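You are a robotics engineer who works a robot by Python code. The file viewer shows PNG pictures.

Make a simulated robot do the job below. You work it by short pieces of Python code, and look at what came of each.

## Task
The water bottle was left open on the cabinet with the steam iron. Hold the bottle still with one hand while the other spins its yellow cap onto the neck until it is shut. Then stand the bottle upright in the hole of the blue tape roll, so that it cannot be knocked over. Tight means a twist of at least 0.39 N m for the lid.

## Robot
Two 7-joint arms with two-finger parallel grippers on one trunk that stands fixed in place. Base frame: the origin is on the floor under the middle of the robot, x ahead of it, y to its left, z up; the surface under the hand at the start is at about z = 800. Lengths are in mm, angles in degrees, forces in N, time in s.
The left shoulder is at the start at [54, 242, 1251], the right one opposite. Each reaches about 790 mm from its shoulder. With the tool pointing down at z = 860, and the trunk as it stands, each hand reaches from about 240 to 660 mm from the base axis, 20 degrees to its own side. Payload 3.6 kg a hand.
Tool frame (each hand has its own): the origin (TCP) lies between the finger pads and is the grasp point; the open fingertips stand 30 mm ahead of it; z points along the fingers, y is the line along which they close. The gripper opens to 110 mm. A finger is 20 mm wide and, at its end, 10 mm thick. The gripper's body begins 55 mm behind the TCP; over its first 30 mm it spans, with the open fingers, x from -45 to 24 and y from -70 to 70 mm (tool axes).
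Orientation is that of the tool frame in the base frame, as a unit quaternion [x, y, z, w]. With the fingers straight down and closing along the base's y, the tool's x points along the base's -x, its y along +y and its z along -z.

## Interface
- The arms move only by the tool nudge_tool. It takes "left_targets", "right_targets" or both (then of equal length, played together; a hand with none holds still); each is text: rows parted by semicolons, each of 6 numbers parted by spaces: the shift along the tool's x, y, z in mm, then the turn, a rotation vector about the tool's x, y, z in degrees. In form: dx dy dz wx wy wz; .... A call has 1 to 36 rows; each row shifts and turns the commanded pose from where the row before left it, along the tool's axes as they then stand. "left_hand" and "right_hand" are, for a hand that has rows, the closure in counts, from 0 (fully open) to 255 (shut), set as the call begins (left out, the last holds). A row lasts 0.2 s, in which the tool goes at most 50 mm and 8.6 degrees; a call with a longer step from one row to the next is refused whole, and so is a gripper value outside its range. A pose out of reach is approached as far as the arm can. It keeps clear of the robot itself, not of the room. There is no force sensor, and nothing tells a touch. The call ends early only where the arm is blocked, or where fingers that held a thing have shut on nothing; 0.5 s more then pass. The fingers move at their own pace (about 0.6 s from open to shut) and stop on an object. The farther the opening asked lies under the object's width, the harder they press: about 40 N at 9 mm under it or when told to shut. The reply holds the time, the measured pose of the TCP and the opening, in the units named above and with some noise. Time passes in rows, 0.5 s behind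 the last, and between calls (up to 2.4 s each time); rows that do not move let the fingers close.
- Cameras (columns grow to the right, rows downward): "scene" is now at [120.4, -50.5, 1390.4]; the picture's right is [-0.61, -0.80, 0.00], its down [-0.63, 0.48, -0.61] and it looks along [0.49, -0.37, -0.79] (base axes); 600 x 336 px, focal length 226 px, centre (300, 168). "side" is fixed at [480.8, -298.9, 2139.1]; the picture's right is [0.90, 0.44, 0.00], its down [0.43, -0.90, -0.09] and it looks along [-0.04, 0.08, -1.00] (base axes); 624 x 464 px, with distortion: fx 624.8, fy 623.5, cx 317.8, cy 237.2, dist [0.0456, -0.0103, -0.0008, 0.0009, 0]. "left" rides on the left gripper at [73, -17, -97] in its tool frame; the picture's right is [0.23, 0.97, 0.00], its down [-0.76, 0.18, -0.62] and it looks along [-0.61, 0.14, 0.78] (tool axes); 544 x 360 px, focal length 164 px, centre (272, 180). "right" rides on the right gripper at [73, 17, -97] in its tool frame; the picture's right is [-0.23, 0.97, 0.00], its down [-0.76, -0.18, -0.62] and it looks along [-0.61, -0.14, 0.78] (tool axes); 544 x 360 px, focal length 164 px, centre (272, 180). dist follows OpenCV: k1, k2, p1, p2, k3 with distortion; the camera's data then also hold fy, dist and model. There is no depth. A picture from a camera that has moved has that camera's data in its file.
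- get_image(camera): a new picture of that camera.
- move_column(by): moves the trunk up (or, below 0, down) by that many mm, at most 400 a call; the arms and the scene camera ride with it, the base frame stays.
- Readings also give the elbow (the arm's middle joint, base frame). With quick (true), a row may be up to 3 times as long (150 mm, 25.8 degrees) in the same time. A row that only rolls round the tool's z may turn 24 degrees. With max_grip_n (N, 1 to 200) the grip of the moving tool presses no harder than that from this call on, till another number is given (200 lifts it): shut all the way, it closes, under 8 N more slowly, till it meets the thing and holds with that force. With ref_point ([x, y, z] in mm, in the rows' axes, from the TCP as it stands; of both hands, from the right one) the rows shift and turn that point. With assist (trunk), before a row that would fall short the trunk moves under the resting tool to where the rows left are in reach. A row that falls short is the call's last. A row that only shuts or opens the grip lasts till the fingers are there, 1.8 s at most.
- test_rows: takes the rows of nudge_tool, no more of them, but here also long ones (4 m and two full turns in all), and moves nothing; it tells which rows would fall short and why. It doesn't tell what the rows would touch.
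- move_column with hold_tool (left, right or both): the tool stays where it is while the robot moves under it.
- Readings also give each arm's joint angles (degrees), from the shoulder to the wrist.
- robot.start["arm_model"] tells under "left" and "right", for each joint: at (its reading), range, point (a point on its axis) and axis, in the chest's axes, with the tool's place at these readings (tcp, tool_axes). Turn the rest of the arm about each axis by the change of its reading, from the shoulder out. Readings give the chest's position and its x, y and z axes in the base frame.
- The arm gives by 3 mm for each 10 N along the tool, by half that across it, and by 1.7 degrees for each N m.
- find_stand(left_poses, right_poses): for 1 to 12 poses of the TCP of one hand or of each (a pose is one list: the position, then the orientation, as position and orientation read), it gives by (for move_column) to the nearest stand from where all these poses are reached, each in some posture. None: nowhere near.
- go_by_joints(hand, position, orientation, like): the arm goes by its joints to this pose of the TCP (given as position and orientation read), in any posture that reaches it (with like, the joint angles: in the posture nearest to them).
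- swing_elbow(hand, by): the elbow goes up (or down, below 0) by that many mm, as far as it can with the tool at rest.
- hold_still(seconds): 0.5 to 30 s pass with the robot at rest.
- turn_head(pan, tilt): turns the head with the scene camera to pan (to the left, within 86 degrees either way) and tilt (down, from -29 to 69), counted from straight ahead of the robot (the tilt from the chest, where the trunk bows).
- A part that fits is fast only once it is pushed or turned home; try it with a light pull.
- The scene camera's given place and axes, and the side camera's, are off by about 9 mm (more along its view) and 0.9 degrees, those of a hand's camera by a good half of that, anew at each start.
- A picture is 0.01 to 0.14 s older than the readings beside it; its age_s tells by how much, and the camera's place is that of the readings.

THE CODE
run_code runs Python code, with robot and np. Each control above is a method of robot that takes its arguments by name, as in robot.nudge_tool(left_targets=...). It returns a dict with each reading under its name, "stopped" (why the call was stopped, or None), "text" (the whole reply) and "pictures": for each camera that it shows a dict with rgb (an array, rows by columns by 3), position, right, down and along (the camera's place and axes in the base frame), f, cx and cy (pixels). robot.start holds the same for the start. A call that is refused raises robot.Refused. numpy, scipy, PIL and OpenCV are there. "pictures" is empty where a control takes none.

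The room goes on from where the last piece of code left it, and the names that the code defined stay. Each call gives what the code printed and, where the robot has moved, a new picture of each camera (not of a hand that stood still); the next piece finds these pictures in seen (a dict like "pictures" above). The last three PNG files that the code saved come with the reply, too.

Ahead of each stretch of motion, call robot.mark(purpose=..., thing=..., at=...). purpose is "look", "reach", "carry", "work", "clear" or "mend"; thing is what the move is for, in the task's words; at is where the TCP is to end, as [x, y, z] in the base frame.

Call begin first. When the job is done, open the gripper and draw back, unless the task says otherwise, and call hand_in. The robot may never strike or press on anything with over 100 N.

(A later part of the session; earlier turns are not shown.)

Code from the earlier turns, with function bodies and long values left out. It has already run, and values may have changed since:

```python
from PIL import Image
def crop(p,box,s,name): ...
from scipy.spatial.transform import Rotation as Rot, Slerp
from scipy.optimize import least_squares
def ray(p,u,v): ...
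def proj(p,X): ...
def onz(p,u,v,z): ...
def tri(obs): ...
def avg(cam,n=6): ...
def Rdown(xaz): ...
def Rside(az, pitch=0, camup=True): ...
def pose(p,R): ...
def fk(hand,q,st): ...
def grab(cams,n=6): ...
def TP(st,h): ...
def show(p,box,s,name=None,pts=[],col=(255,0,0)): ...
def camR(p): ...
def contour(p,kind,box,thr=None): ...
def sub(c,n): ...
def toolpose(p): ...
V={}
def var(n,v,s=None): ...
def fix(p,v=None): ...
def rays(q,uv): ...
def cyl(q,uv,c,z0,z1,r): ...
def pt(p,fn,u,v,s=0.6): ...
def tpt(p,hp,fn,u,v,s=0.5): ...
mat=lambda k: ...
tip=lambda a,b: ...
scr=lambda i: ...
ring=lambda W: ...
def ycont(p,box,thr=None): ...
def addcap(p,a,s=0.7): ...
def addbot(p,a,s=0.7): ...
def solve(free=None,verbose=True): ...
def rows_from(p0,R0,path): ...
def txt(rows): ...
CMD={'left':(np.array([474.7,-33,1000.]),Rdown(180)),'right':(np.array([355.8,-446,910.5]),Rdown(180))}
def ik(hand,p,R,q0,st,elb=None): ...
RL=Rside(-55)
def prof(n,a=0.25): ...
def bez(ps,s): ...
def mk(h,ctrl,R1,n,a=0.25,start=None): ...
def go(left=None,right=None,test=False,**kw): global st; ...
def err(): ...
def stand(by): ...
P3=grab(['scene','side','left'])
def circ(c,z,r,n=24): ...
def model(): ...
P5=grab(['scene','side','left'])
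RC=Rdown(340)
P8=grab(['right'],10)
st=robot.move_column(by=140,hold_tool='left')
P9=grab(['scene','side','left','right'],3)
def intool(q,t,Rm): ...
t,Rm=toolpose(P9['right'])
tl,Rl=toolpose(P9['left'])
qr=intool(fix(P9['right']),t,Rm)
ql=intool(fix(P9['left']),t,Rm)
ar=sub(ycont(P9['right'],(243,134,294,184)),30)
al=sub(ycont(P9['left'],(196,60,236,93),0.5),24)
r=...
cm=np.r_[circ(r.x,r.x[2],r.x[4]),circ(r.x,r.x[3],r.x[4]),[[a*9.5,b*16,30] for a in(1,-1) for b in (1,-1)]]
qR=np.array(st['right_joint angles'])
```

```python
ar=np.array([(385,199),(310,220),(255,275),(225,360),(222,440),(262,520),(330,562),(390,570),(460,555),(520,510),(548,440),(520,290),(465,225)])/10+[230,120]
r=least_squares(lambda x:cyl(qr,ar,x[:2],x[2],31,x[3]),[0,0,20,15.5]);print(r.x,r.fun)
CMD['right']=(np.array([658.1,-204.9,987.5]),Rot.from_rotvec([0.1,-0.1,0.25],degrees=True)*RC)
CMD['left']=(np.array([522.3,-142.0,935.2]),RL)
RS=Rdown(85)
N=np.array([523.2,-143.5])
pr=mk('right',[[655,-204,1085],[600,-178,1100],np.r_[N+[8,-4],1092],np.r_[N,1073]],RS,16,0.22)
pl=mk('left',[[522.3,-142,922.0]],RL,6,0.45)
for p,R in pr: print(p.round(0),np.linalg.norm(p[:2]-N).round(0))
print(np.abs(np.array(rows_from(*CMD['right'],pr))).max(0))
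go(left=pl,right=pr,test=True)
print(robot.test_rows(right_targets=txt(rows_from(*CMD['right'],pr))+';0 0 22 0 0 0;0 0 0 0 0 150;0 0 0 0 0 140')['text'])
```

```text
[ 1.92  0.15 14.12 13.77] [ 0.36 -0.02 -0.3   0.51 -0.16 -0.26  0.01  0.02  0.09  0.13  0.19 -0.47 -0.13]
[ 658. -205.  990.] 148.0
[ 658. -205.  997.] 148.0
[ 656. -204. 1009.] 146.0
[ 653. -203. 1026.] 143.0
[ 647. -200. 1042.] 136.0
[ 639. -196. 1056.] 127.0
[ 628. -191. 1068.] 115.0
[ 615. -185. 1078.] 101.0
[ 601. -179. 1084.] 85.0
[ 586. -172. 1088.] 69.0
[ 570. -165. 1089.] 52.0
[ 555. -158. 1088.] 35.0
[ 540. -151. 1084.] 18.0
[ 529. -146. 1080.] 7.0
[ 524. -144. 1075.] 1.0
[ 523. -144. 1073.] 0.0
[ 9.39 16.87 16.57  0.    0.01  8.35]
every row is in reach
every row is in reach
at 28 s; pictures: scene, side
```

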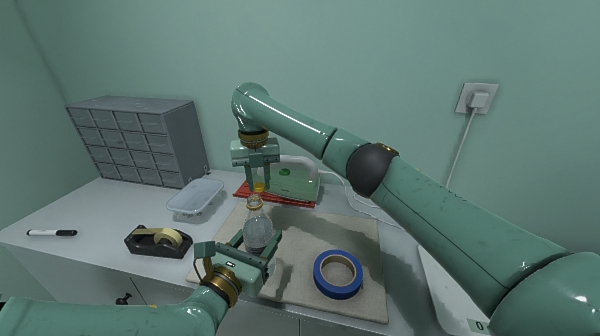

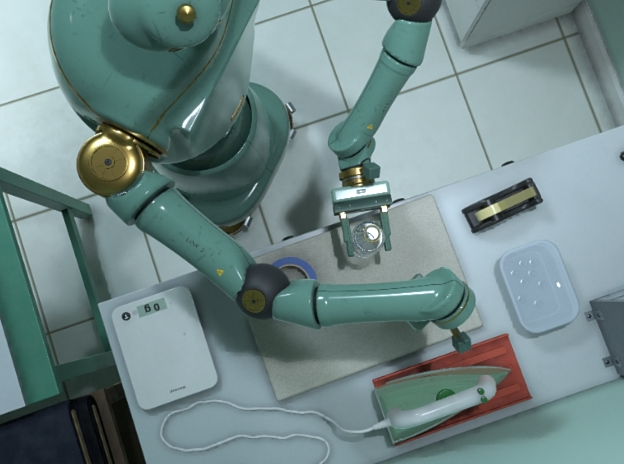

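```python
go(left=pl,right=pr)
PA=grab(['scene','side','left','right'],4)
t,Rm=toolpose(PA['right']);print(t,(Rot.from_matrix(Rm)*RS.inv()).as_rotvec(degrees=True))
tl,Rl=toolpose(PA['left']);print(tl,(Rot.from_matrix(Rl)*RL.inv()).as_rotvec(degrees=True))
def neckpts(N,dz=0): return np.r_[circ(N,1013+dz,15),circ(N,1028.5+dz,12.5)]
show(PA['right'],(220,100,320,200),10,'a.png',proj(fix(PA['right']),np.r_[neckpts(N),circ(N,945,32)]))
c=proj(fix(PA['scene']),np.r_[N,1035])[0].astype(int);print(c)
show(PA['scene'],(c[0]-35,c[1]-35,c[0]+35,c[1]+35),14,'b.png',proj(fix(PA['scene']),neckpts(N)))
Image.fromarray(np.hstack([show(p['left'],(190,0,380,220),4) for p in (P5,PA)])).save('c.png')
```

```text
t: 31.8
left_position: [522.8, -142.7, 922.4]
left_orientation: [0.629, -0.326, 0.625, 0.326]
left_opening: 60.1
left_joint angles: [99.7, 5.7, -125.3, 97.9, 121.9, 60.0, 120.7]
left_elbow: [407.0, 248.0, 1090.1]
right_position: [524.0, -143.0, 1075.1]
right_orientation: [0.738, 0.675, -0.001, 0.0]
right_opening: 30.2
right_joint angles: [108.7, 29.3, -72.5, 90.8, 152.9, -143.2, -145.0]
right_elbow: [377.0, -368.3, 1157.6]
left joints allow a turn about the tool's z of: [310.0, -130.0]
right joints allow a turn about the tool's z of: [360.0, -40.0]
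trunk travel left (down, up): [-236.0, 527.0]
chest position: [76.8, 0.2, 1124.0]
chest axes: [[0.9776, 0.0, -0.2103], [0.0, 1.0, 0.0002], [0.2103, -0.0001, 0.9776]]
head pan, tilt: [-32.0, 29.9]
stopped None
left err [ 0.5 -0.7  0.4] [0.15 0.29 0.06]
right err [0.8 0.5 2.1] [-0.08  0.08 -0.11]
[ 524.54 -142.85 1074.53] [ 0.03  0.15 -0.15]
[ 521.77 -142.14  922.3 ] [ 0.04  0.19 -0.05]
[254 200]
at 32 s; pictures: scene, right, left, side, a.png, b.png, c.png
```

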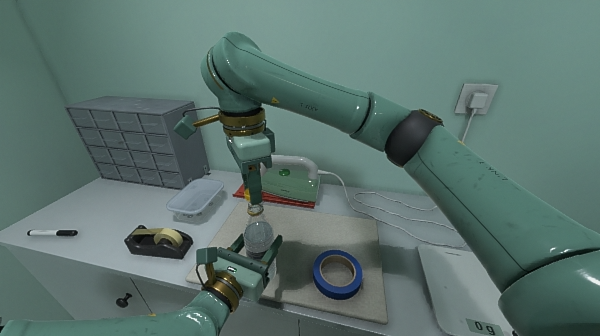

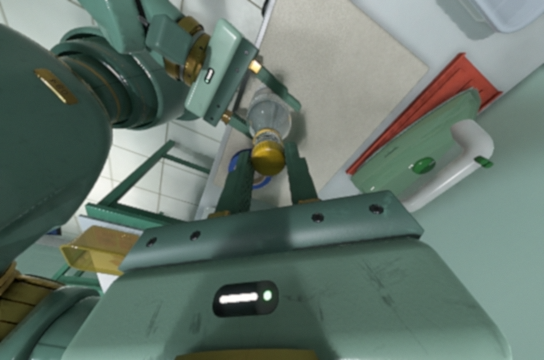

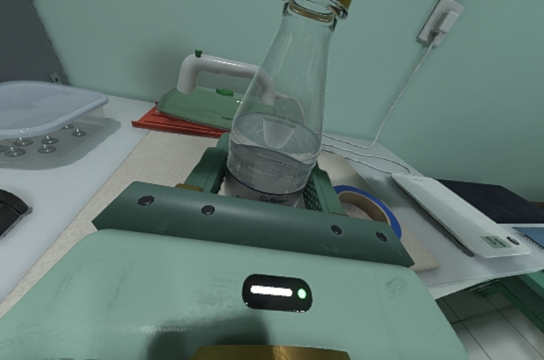

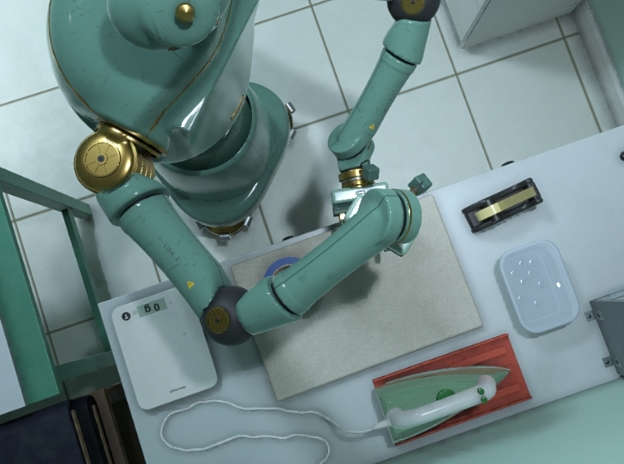

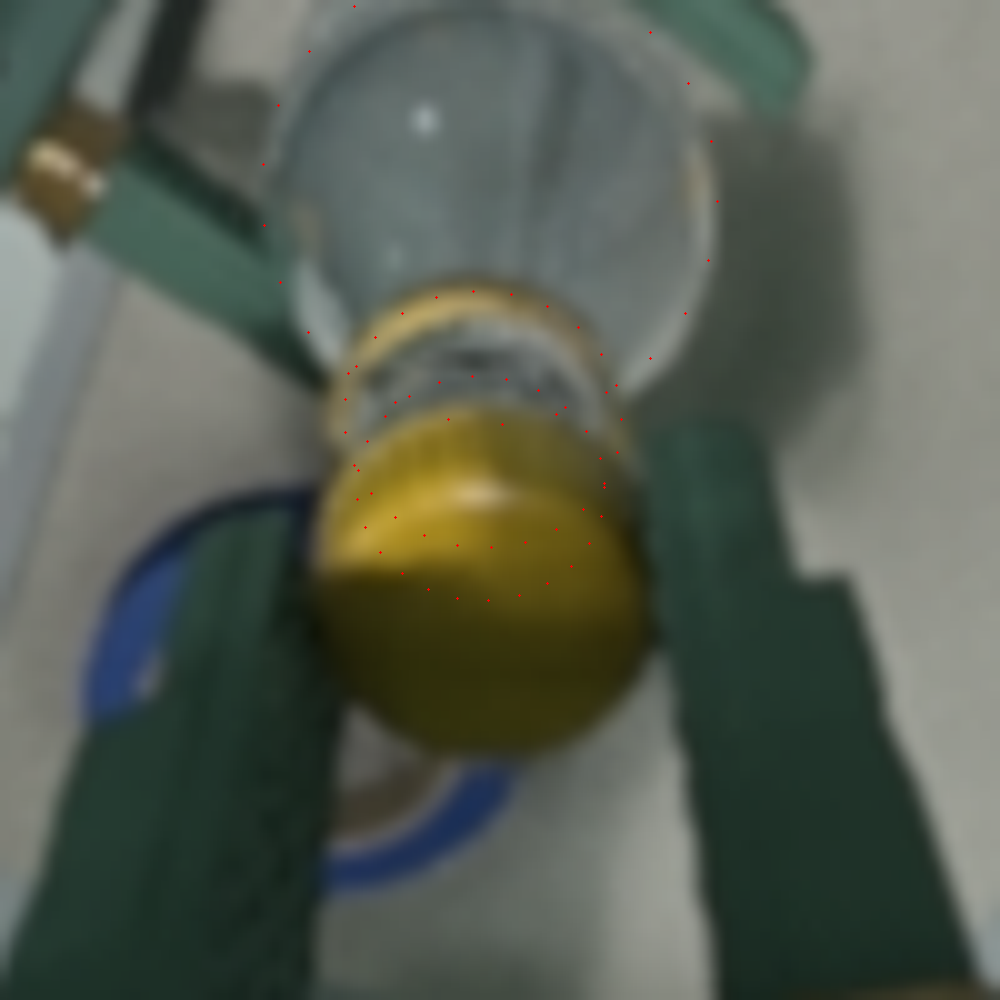

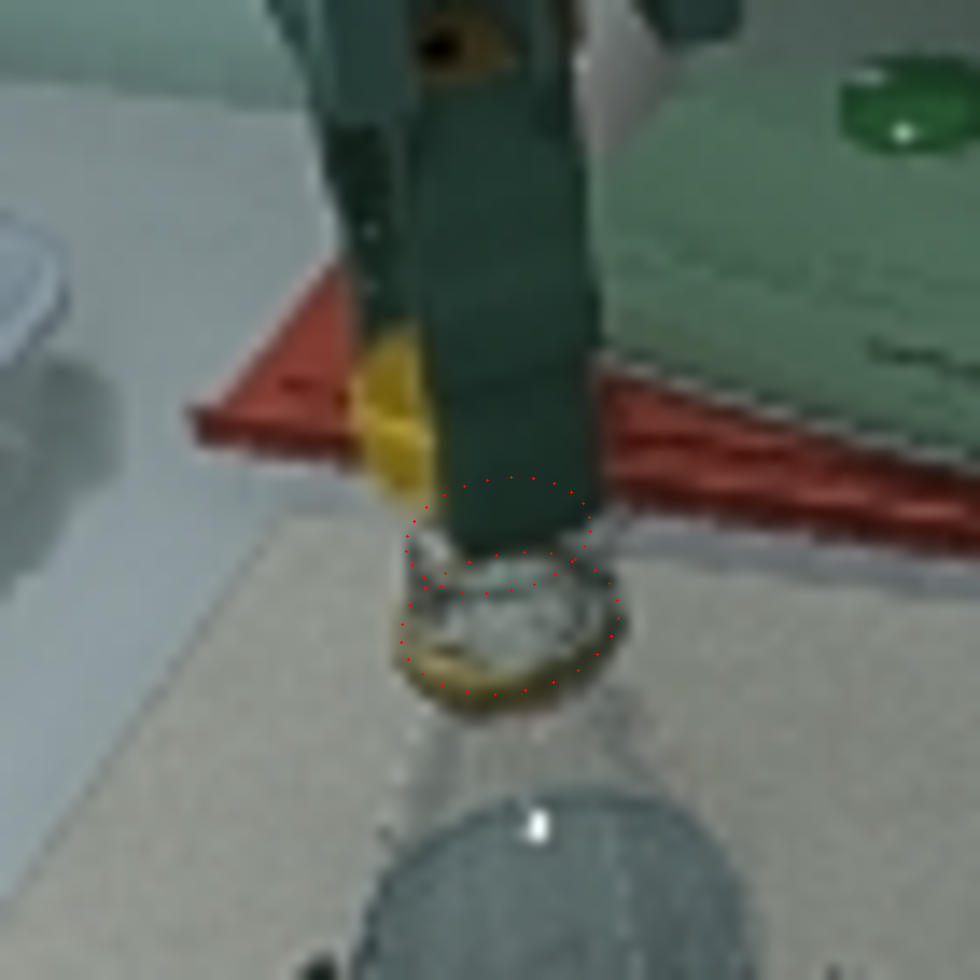

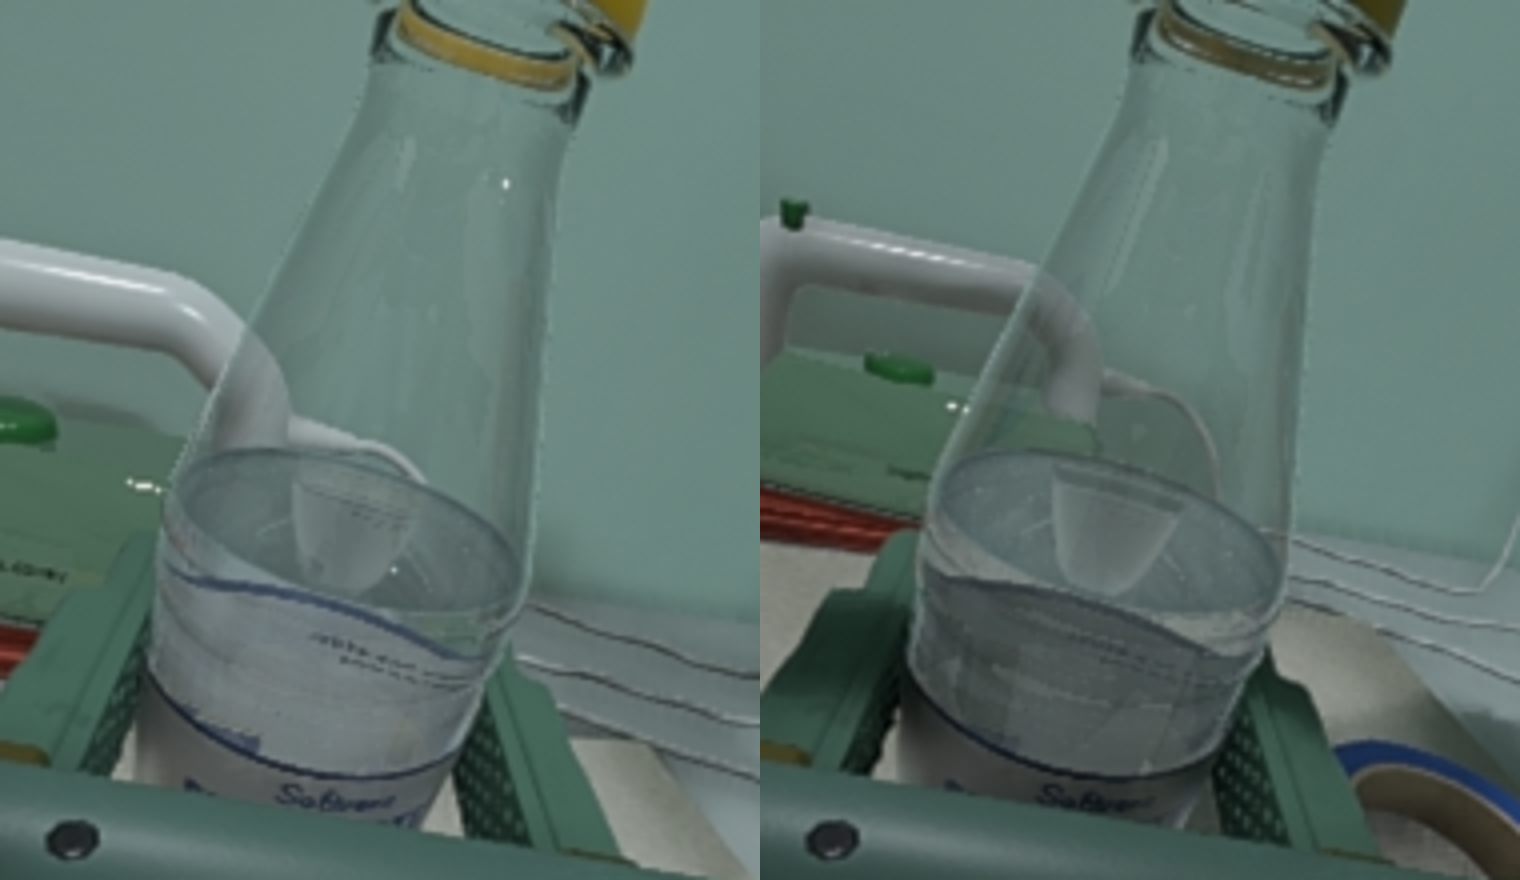

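```python
qr=intool(fix(PA['right']),t,Rm);qs=intool(fix(PA['scene']),t,Rm)
ar=np.array([(485,403),(420,420),(360,462),(320,540),(335,690),(400,745),(485,765),(570,742),(635,680),(610,470)])/10+[220,100]
r=least_squares(lambda x:cyl(qr,ar,x[:2],18,31,x[2]),[0,0,15]);print('cap',r.x,r.fun)
rg=np.array([(328,420),(345,350),(400,295),(475,277),(560,300),(615,365),(633,430)])/10+[220,100]
rs=np.array([(394,645),(420,695),(490,717),(570,697),(620,645),(626,610)])/14+(c-35)
r2=least_squares(lambda x:np.r_[cyl(qr,rg,x[:2],x[2]-2,x[2]+2,x[3]),cyl(qs,rs,x[:2],x[2]-2,x[2]+2,x[3])],[0,0,61,15]);print('ring',r2.x,r2.fun)
cm=np.r_[circ(r.x,18,r.x[2]),circ(r.x,31,r.x[2]),[[a*9.8,b,z] for a in(1,-1) for b in (-16,-25,16) for z in (0,10,20,30)]]
show(PA['scene'],(c[0]-25,c[1]-25,c[0]+25,c[1]+25),20,'b.png',proj(qs,cm))
```

```text
cap [ 0.68 -0.45 14.65] [ 0.47 -0.2  -0.33  0.33 -0.12 -0.08  0.16 -0.06  0.05 -0.23]
ring [-0.95 -1.62 61.77 16.11] [ 0.03  0.09 -0.04 -0.27 -0.17 -0.15  0.49  0.08  0.14  0.36  0.04 -0.39 -0.18]
at 32 s; pictures: b.png
```

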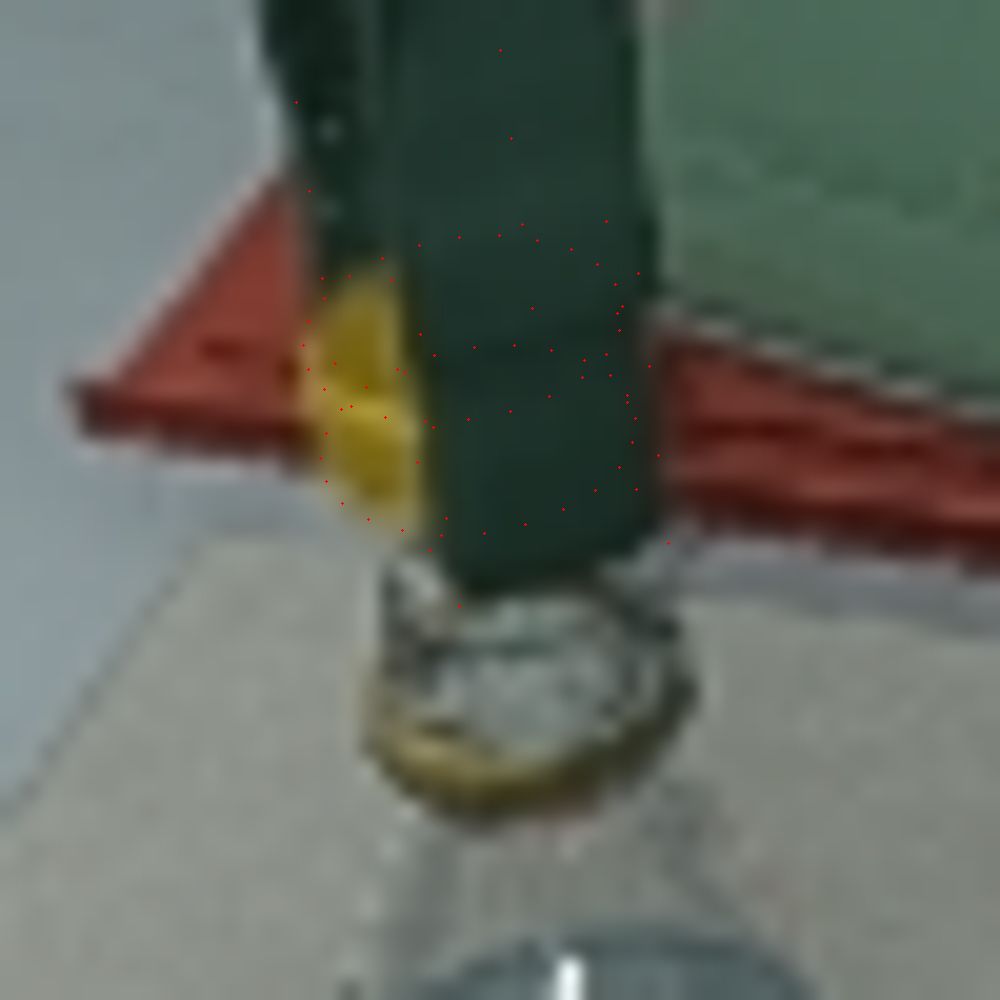

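```python
p0=CMD['right'][0].copy();HOV=p0.copy()
pr=[(p0+RS.apply(d),RS) for d in [(-.6,-.6,3),(-1.3,-1.2,8),(-1.3,-1.2,13),(-1.3,-1.2,17),(-1.3,-1.2,20.5),(-1.3,-1.2,23.5),(-1.3,-1.2,25.5)]]
robot.mark(purpose='carry',thing='yellow cap',at=pr[-1][0].tolist())
go(right=pr)
def look(name='a.png'):
    Q=grab(['scene','left','right'],4)
    for h in CMD:
        t,Rm=toolpose(Q[h]);tf,Rf,_=fk(h,st[h+'_joint angles'],st)
        print(h,'cam',t-CMD[h][0],(Rot.from_matrix(Rm)*CMD[h][1].inv()).as_rotvec(degrees=True),'fk',tf-CMD[h][0],(Rf*CMD[h][1].inv()).as_rotvec(degrees=True))
    top=np.hstack([show(Q['right'],(230,110,310,190),9),show(Q['scene'],(225,175,285,235),12)])
    bot=np.hstack([show(Q['left'],(270,0,360,50),8),show(Q['left'],(215,140,335,207),6)[:400]])
    Image.fromarray(np.vstack([top,bot])).save(name);return Q
PB=look()
```

```text
t: 33.4
left_position: [522.3, -143.0, 922.3]
left_orientation: [0.628, -0.326, 0.627, 0.326]
left_opening: 60.4
left_joint angles: [99.6, 5.7, -125.3, 97.8, 121.8, 60.0, 120.8]
left_elbow: [407.0, 248.0, 1090.1]
right_position: [522.1, -144.2, 1053.7]
right_orientation: [0.738, 0.675, 0.004, 0.0]
right_opening: 30.2
right_joint angles: [104.7, 30.3, -71.0, 93.7, 148.8, -141.6, -145.3]
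right_elbow: [375.2, -374.7, 1140.1]
right joints allow a turn about the tool's z of: [360.0, -40.0]
trunk travel left (down, up): [-236.0, 527.0]
chest position: [76.3, 1.2, 1124.2]
chest axes: [[0.9778, 0.0, -0.2096], [0.0, 1.0, 0.0], [0.2096, 0.0, 0.9778]]
head pan, tilt: [-32.0, 29.9]
stopped None
left err [ 0.  -1.   0.3] [0.04 0.07 0.09]
right err [0.21 0.49 6.2 ] [ 0.31 -0.34 -0.11]
left cam [-0.94 -0.45  0.22] [-0.02  0.15 -0.09] fk [0.02 0.87 0.25] [-0.02  0.13  0.01]
right cam [-0.08 -0.47  5.04] [ 0.26 -0.35 -0.14] fk [-0.44  2.87  6.18] [ 0.28 -0.28 -0.13]
at 33 s; pictures: scene, right, left, side, a.png
```

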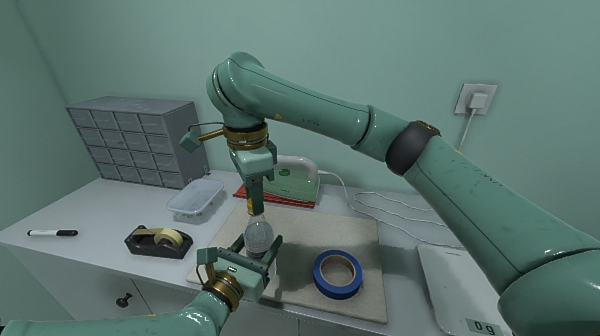

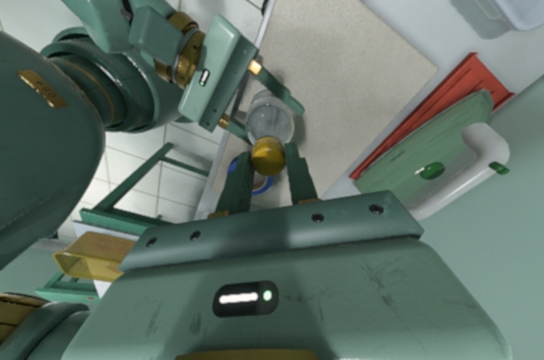

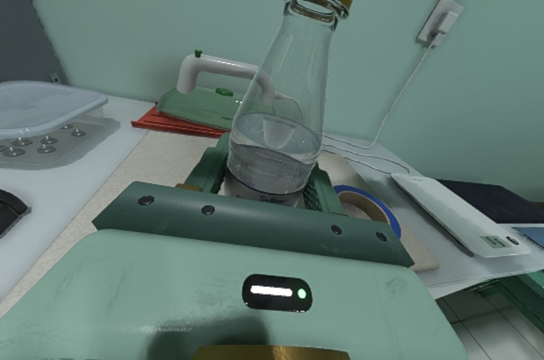

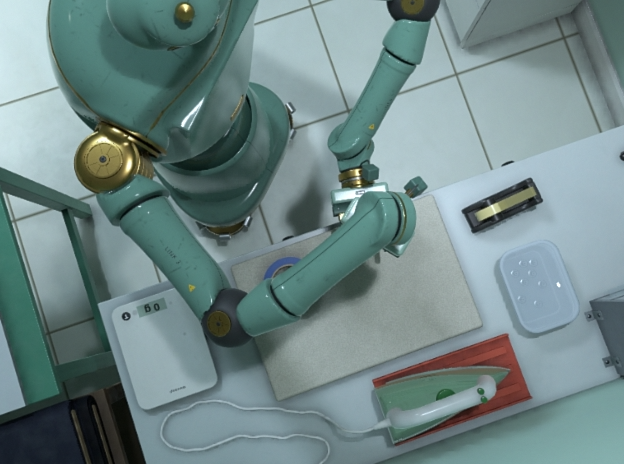

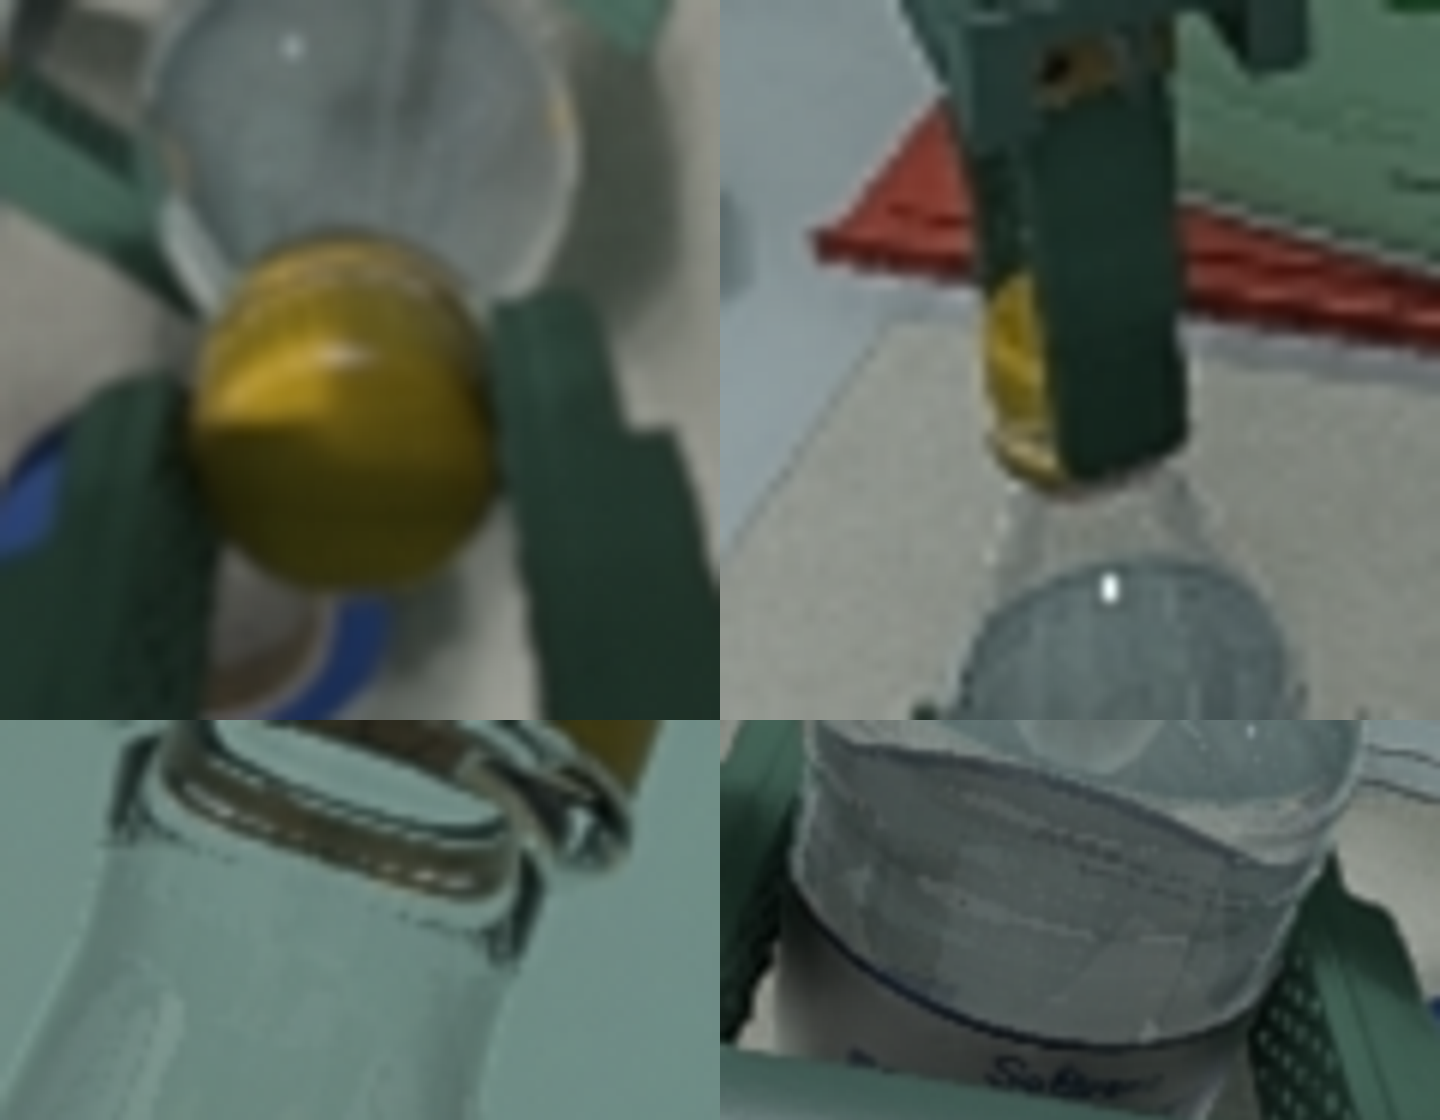

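```python
robot.mark(purpose='work',thing='yellow cap',at=CMD['right'][0].tolist())
def roll(angs):
    p,R=CMD['right'];return [(p.copy(),R*Rot.from_rotvec([0,0,a],degrees=True)) for a in np.cumsum(angs)]
def txt(rows): return '; '.join(' '.join('%.3f'%(v if abs(v)>5e-4 else 0) for v in r) for r in rows)
go(right=roll([8,14]+[20]*11+[12,6]))
PC=look()
```

```text
t: 36.8
left_position: [520.9, -143.5, 922.2]
left_orientation: [0.625, -0.332, 0.623, 0.332]
left_opening: 60.6
left_joint angles: [99.9, 6.0, -125.3, 97.9, 121.1, 58.9, 121.9]
left_elbow: [406.1, 251.3, 1090.1]
right_position: [521.3, -144.2, 1051.0]
right_orientation: [-0.051, 0.999, 0.003, 0.0]
right_opening: 30.2
right_joint angles: [138.7, 27.5, -119.4, 93.7, 150.3, -94.5, 77.2]
right_elbow: [335.7, -360.7, 1279.9]
right joints allow a turn about the tool's z of: [110.0, -300.0]
trunk travel left (down, up): [-236.0, 527.0]
chest position: [76.4, -0.4, 1123.1]
chest axes: [[0.9775, 0.0, -0.2111], [0.0001, 1.0, 0.0004], [0.2111, -0.0004, 0.9775]]
head pan, tilt: [-32.0, 29.9]
stopped None
left err [-1.4 -1.5  0.2] [ 0.07  0.14 -1.03]
right err [-0.59  0.49  3.5 ] [0.34 0.01 0.84]
left cam [-1.5   0.39 -0.08] [-0.05  0.21 -0.97] fk [-1.18 -0.89  0.09] [ 0.05  0.13 -0.99]
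right cam [0.36 0.68 2.04] [0.24 0.09 0.73] fk [-0.6   0.72  2.66] [ 0.2  -0.    0.85]
at 37 s; pictures: scene, right, side, a.png
```

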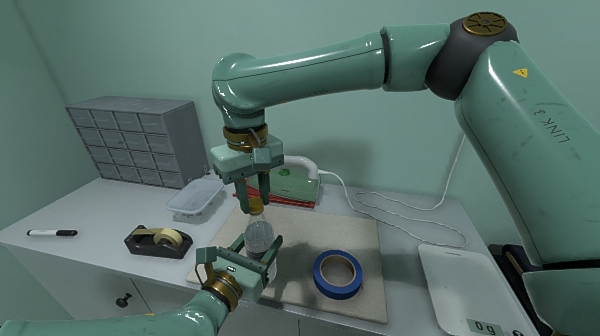

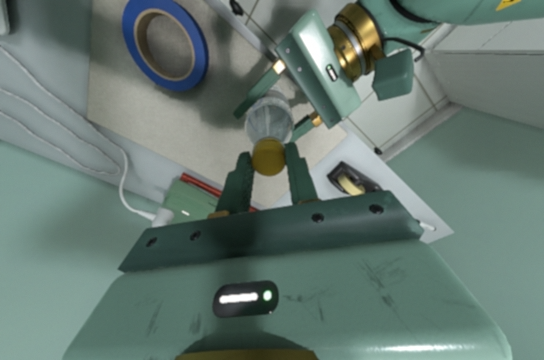

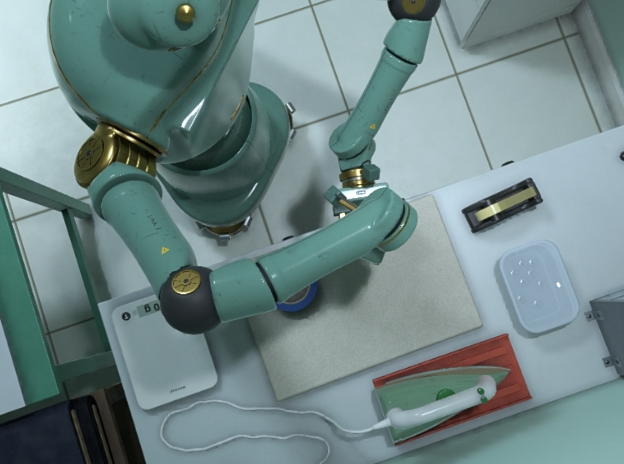

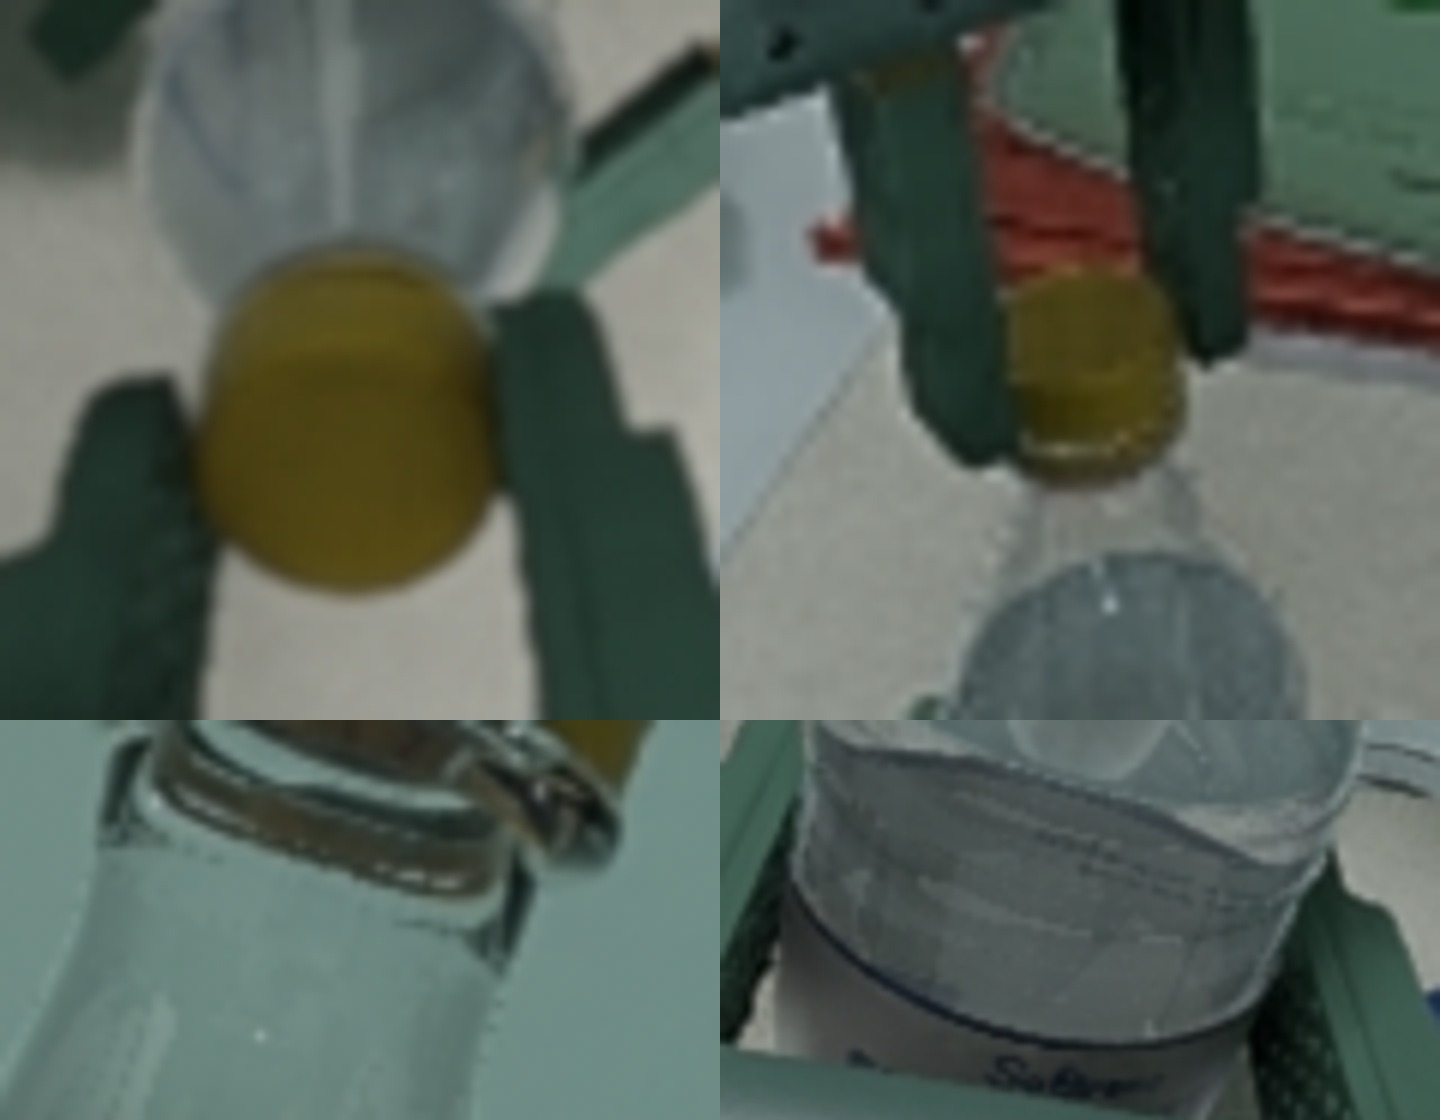

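```python
go(right=roll([4,6,6,4]))
PD=look()
```

```text
t: 38.1
left_position: [520.5, -143.2, 922.3]
left_orientation: [0.626, -0.331, 0.624, 0.331]
left_opening: 60.6
left_joint angles: [99.8, 6.0, -125.2, 97.9, 121.1, 59.0, 121.6]
left_elbow: [406.1, 251.3, 1090.1]
right_position: [520.8, -144.4, 1050.9]
right_orientation: [0.12, 0.993, 0.003, -0.002]
right_opening: 30.2
right_joint angles: [139.0, 27.5, -119.8, 93.6, 150.7, -94.2, 96.2]
right_elbow: [333.3, -364.1, 1278.0]
right joints allow a turn about the tool's z of: [90.0, -320.0]
trunk travel left (down, up): [-236.0, 527.0]
chest position: [76.2, -0.1, 1123.0]
chest axes: [[0.9775, -0.0001, -0.211], [0.0001, 1.0, 0.0001], [0.211, -0.0001, 0.9775]]
head pan, tilt: [-32.0, 29.9]
stopped None
left err [-1.8 -1.2  0.3] [ 0.07  0.14 -0.81]
right err [-1.09  0.29  3.4 ] [0.37 0.18 1.22]
left cam [-0.41 -0.93 -0.22] [ 0.01  0.   -0.96] fk [-1.45 -0.84  0.23] [ 0.03 -0.02 -0.91]
right cam [-0.08 -0.09  1.51] [0.51 0.25 1.31] fk [-0.76  0.57  3.3 ] [0.42 0.11 1.32]
at 38 s; pictures: scene, right, left, side, a.png
```

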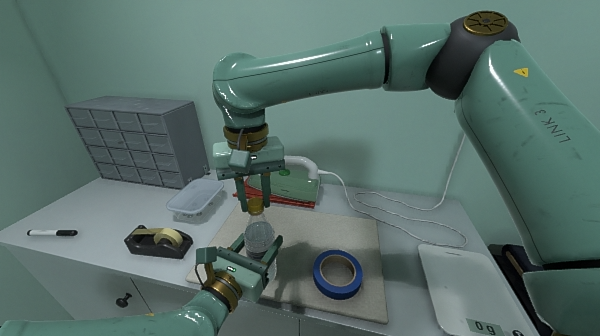

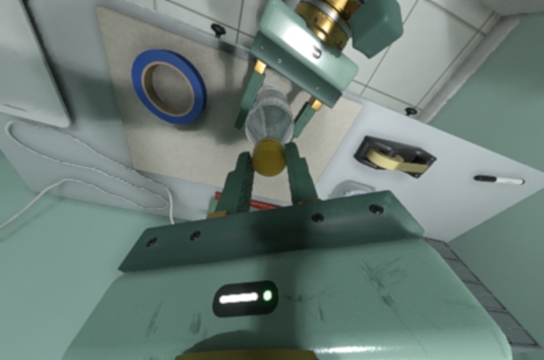

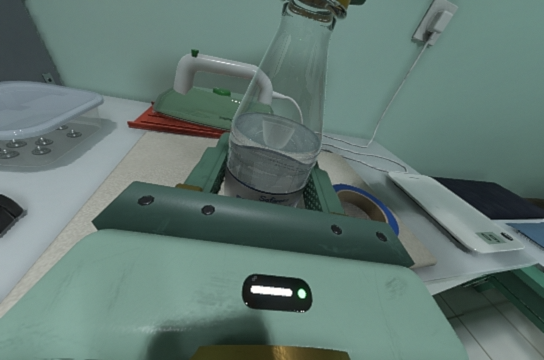

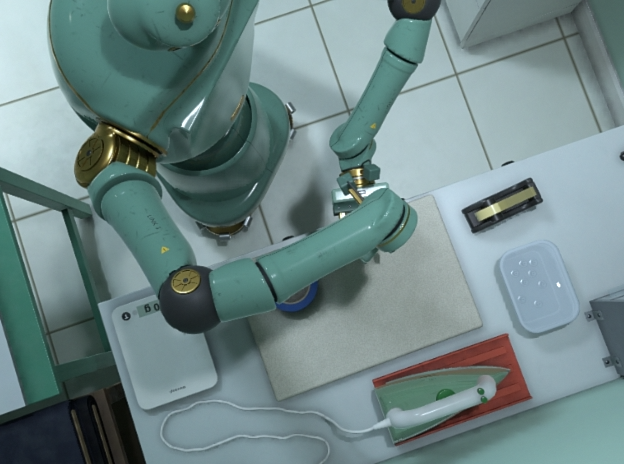

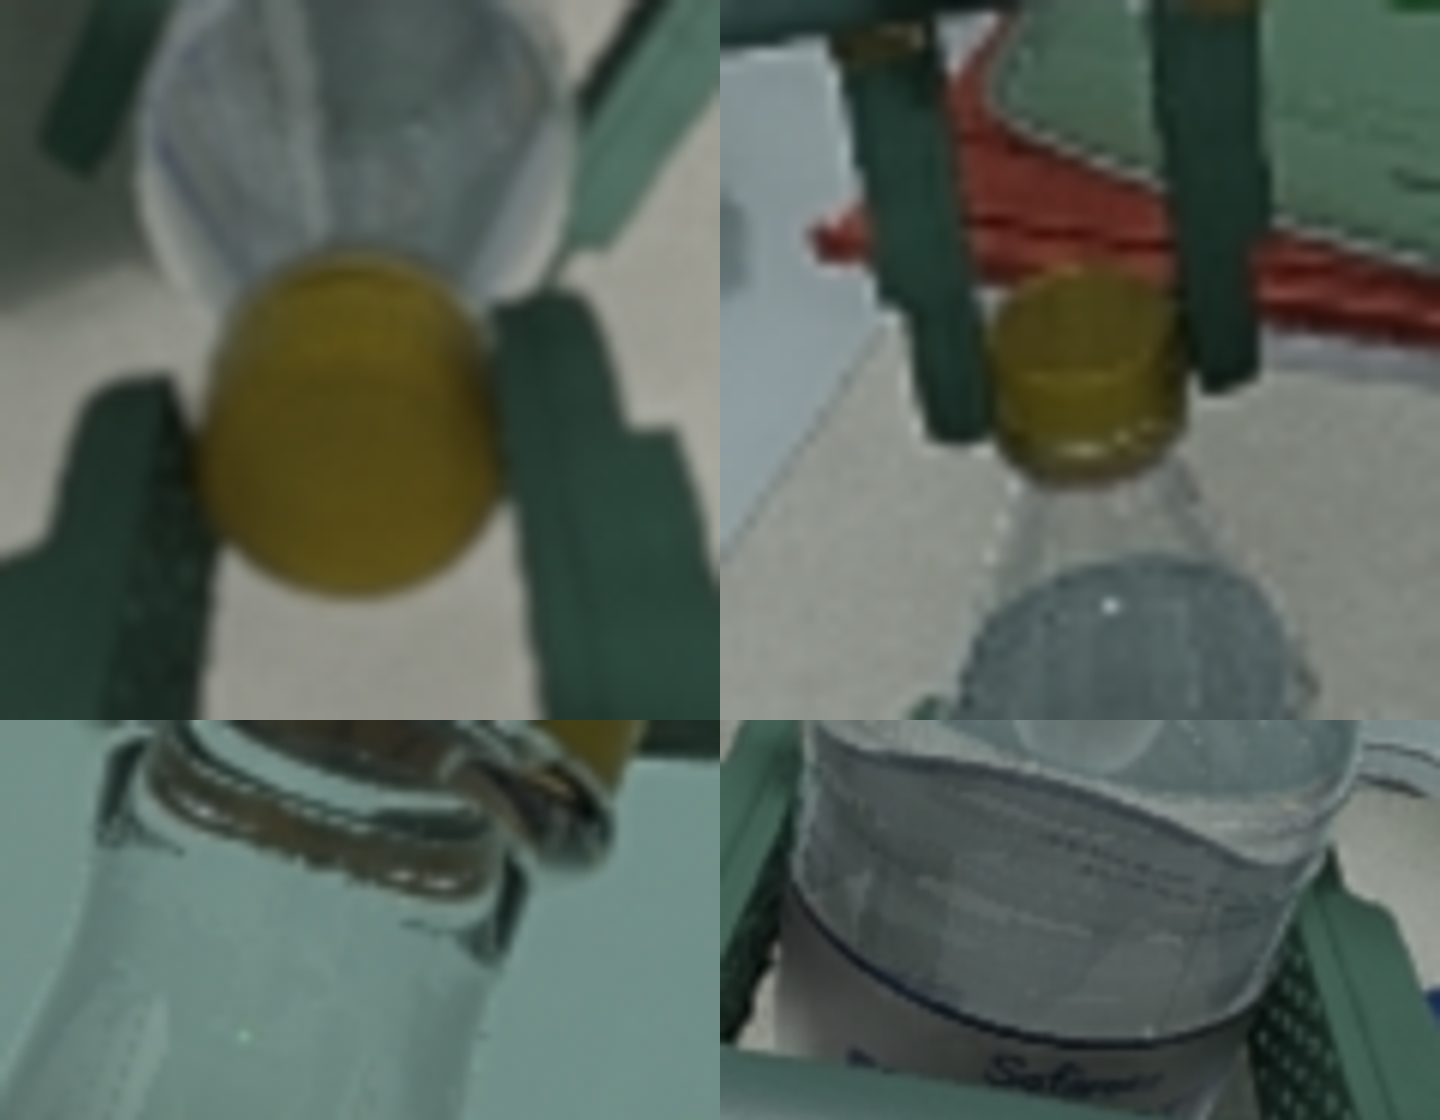

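```python
b=V['bot']
im1=show(P3['left'],(268,0,322,45),15,None,proj(fix(P3['left']),np.r_[circ(b,1012,15.5),circ(b,1017,15),circ(b,1029,12.5)]))
im2=show(P5['scene'],(303,112,333,137),27,None,proj(fix(P5['scene']),np.r_[circ(b,1012,15.5),circ(b,1017,15),circ(b,1029,12.5)]))
t,Rm=toolpose(PD['right']);c2=[521.5,-144.3]
PD.update(grab(['scene','right'],12))
im3=show(PD['scene'],(241,193,271,218),27,None,proj(fix(PD['scene']),np.r_[circ(c2,1012,15.5),circ(c2,1032,14.5)]))
im4=show(PD['right'],(242,134,296,179),15)
g=lambda im:np.clip(im.astype(float)*1.7,0,255).astype(np.uint8)
Image.fromarray(np.vstack([np.hstack([im1,im2]),np.hstack([g(im3),g(im4)])])).save('a.png')
```

```text
at 38 s; pictures: a.png
```

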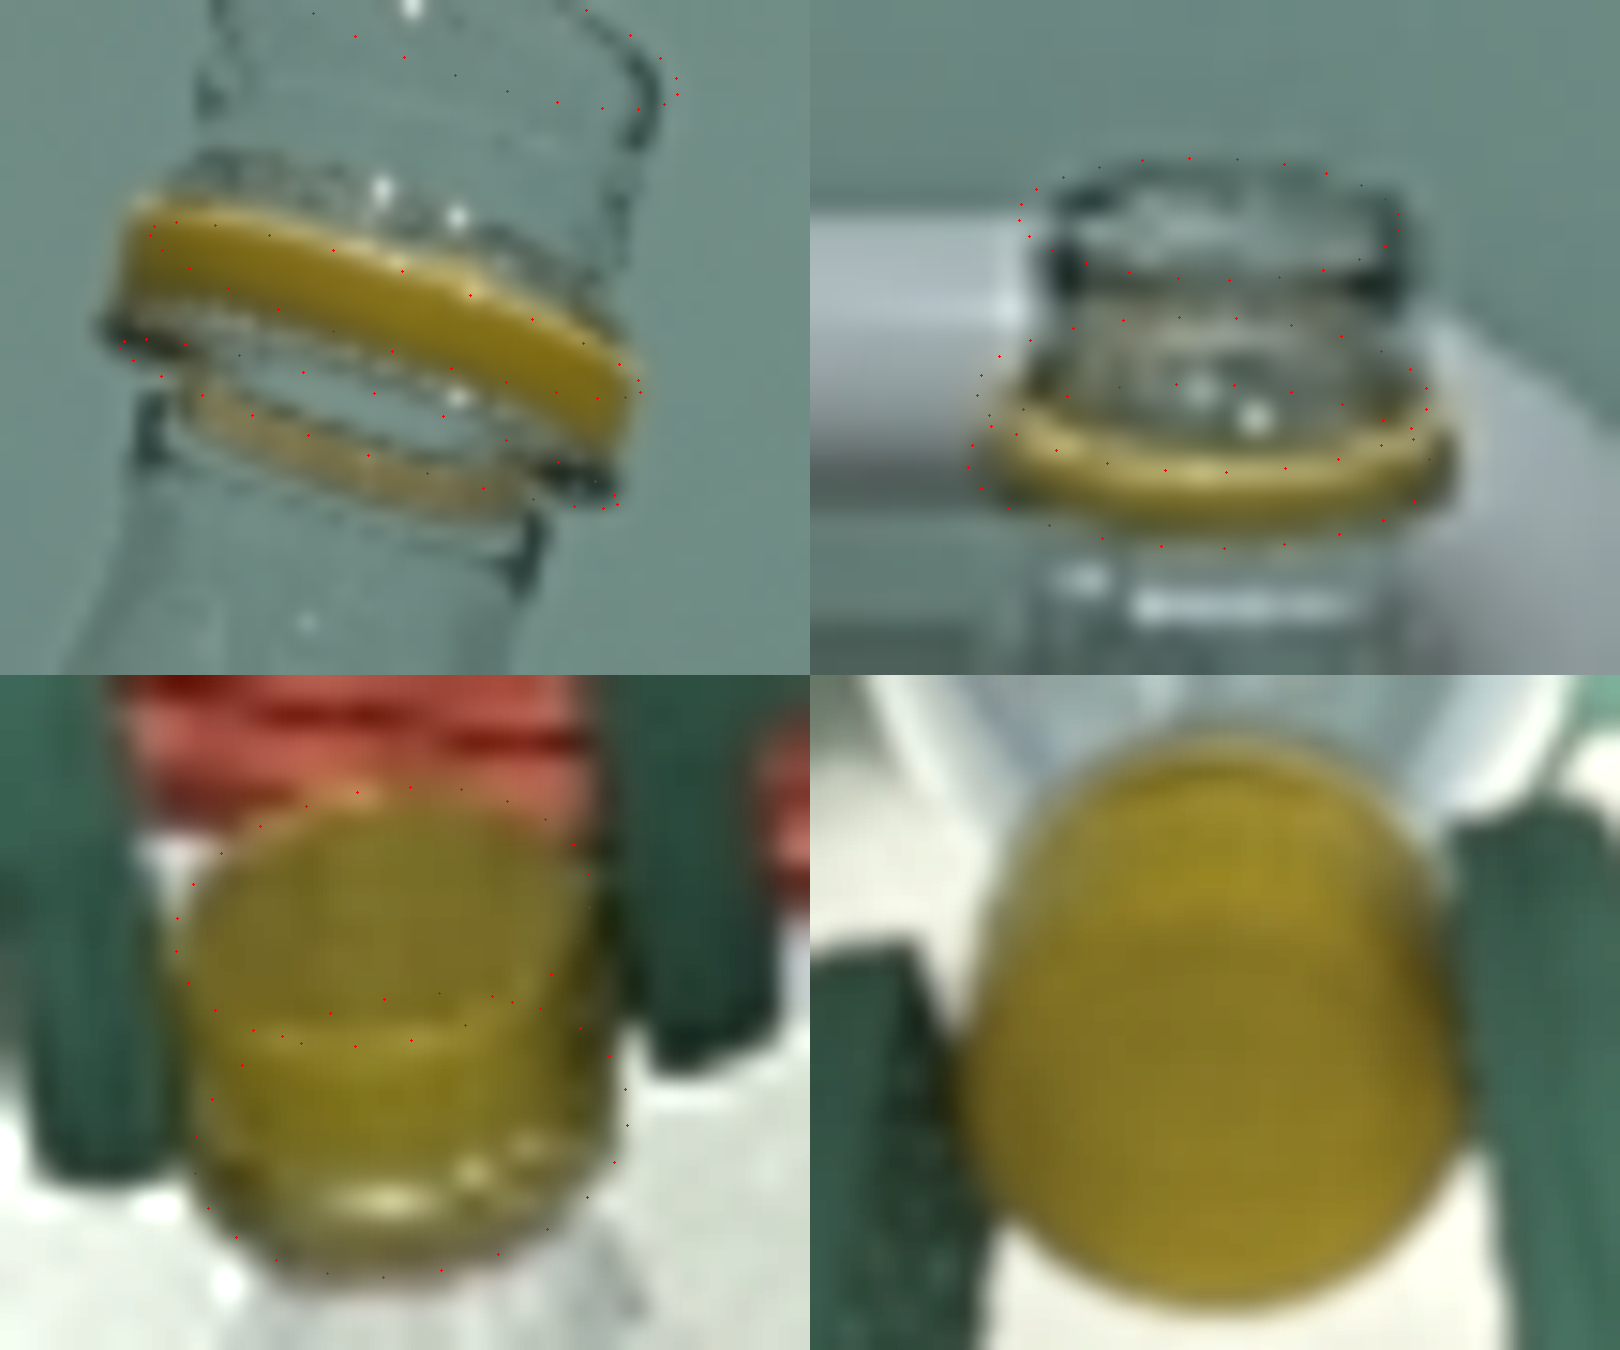

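```python
p,R=CMD['right']
robot.mark(purpose='work',thing='yellow cap',at=(p+[0,0,6]).tolist())
go(right=[(p+[0,0,3],R),(p+[0,0,6],R)])
PE=look()
```

```text
t: 39.0
left_position: [522.2, -142.5, 923.6]
left_orientation: [0.625, -0.33, 0.625, 0.332]
left_opening: 60.6
left_joint angles: [100.0, 6.0, -125.1, 98.2, 121.4, 59.2, 121.4]
left_elbow: [407.9, 248.6, 1091.2]
right_position: [522.0, -145.0, 1052.6]
right_orientation: [0.119, 0.993, 0.003, -0.004]
right_opening: 30.6
right_joint angles: [139.2, 27.4, -119.7, 93.3, 151.2, -94.7, 96.2]
right_elbow: [333.4, -363.6, 1282.0]
right joints allow a turn about the tool's z of: [90.0, -320.0]
trunk travel left (down, up): [-236.0, 527.0]
chest position: [76.5, -0.2, 1122.9]
chest axes: [[0.9774, 0.0, -0.2114], [0.0, 1.0, 0.0002], [0.2114, -0.0002, 0.9774]]
head pan, tilt: [-32.0, 29.9]
stopped None
left err [-0.1 -0.5  1.6] [-0.14  0.07 -0.81]
right err [ 0.11 -0.31 -0.9 ] [0.4  0.41 1.33]
left cam [-0.02  0.38  2.24] [-0.22  0.14 -0.66] fk [-1.78 -1.17  1.8 ] [-0.08  0.08 -0.83]
right cam [ 1.1   0.75 -1.62] [0.46 0.39 1.33] fk [-0.45  0.64 -0.33] [0.4  0.21 1.37]
at 39 s; pictures: scene, left, side, a.png
```

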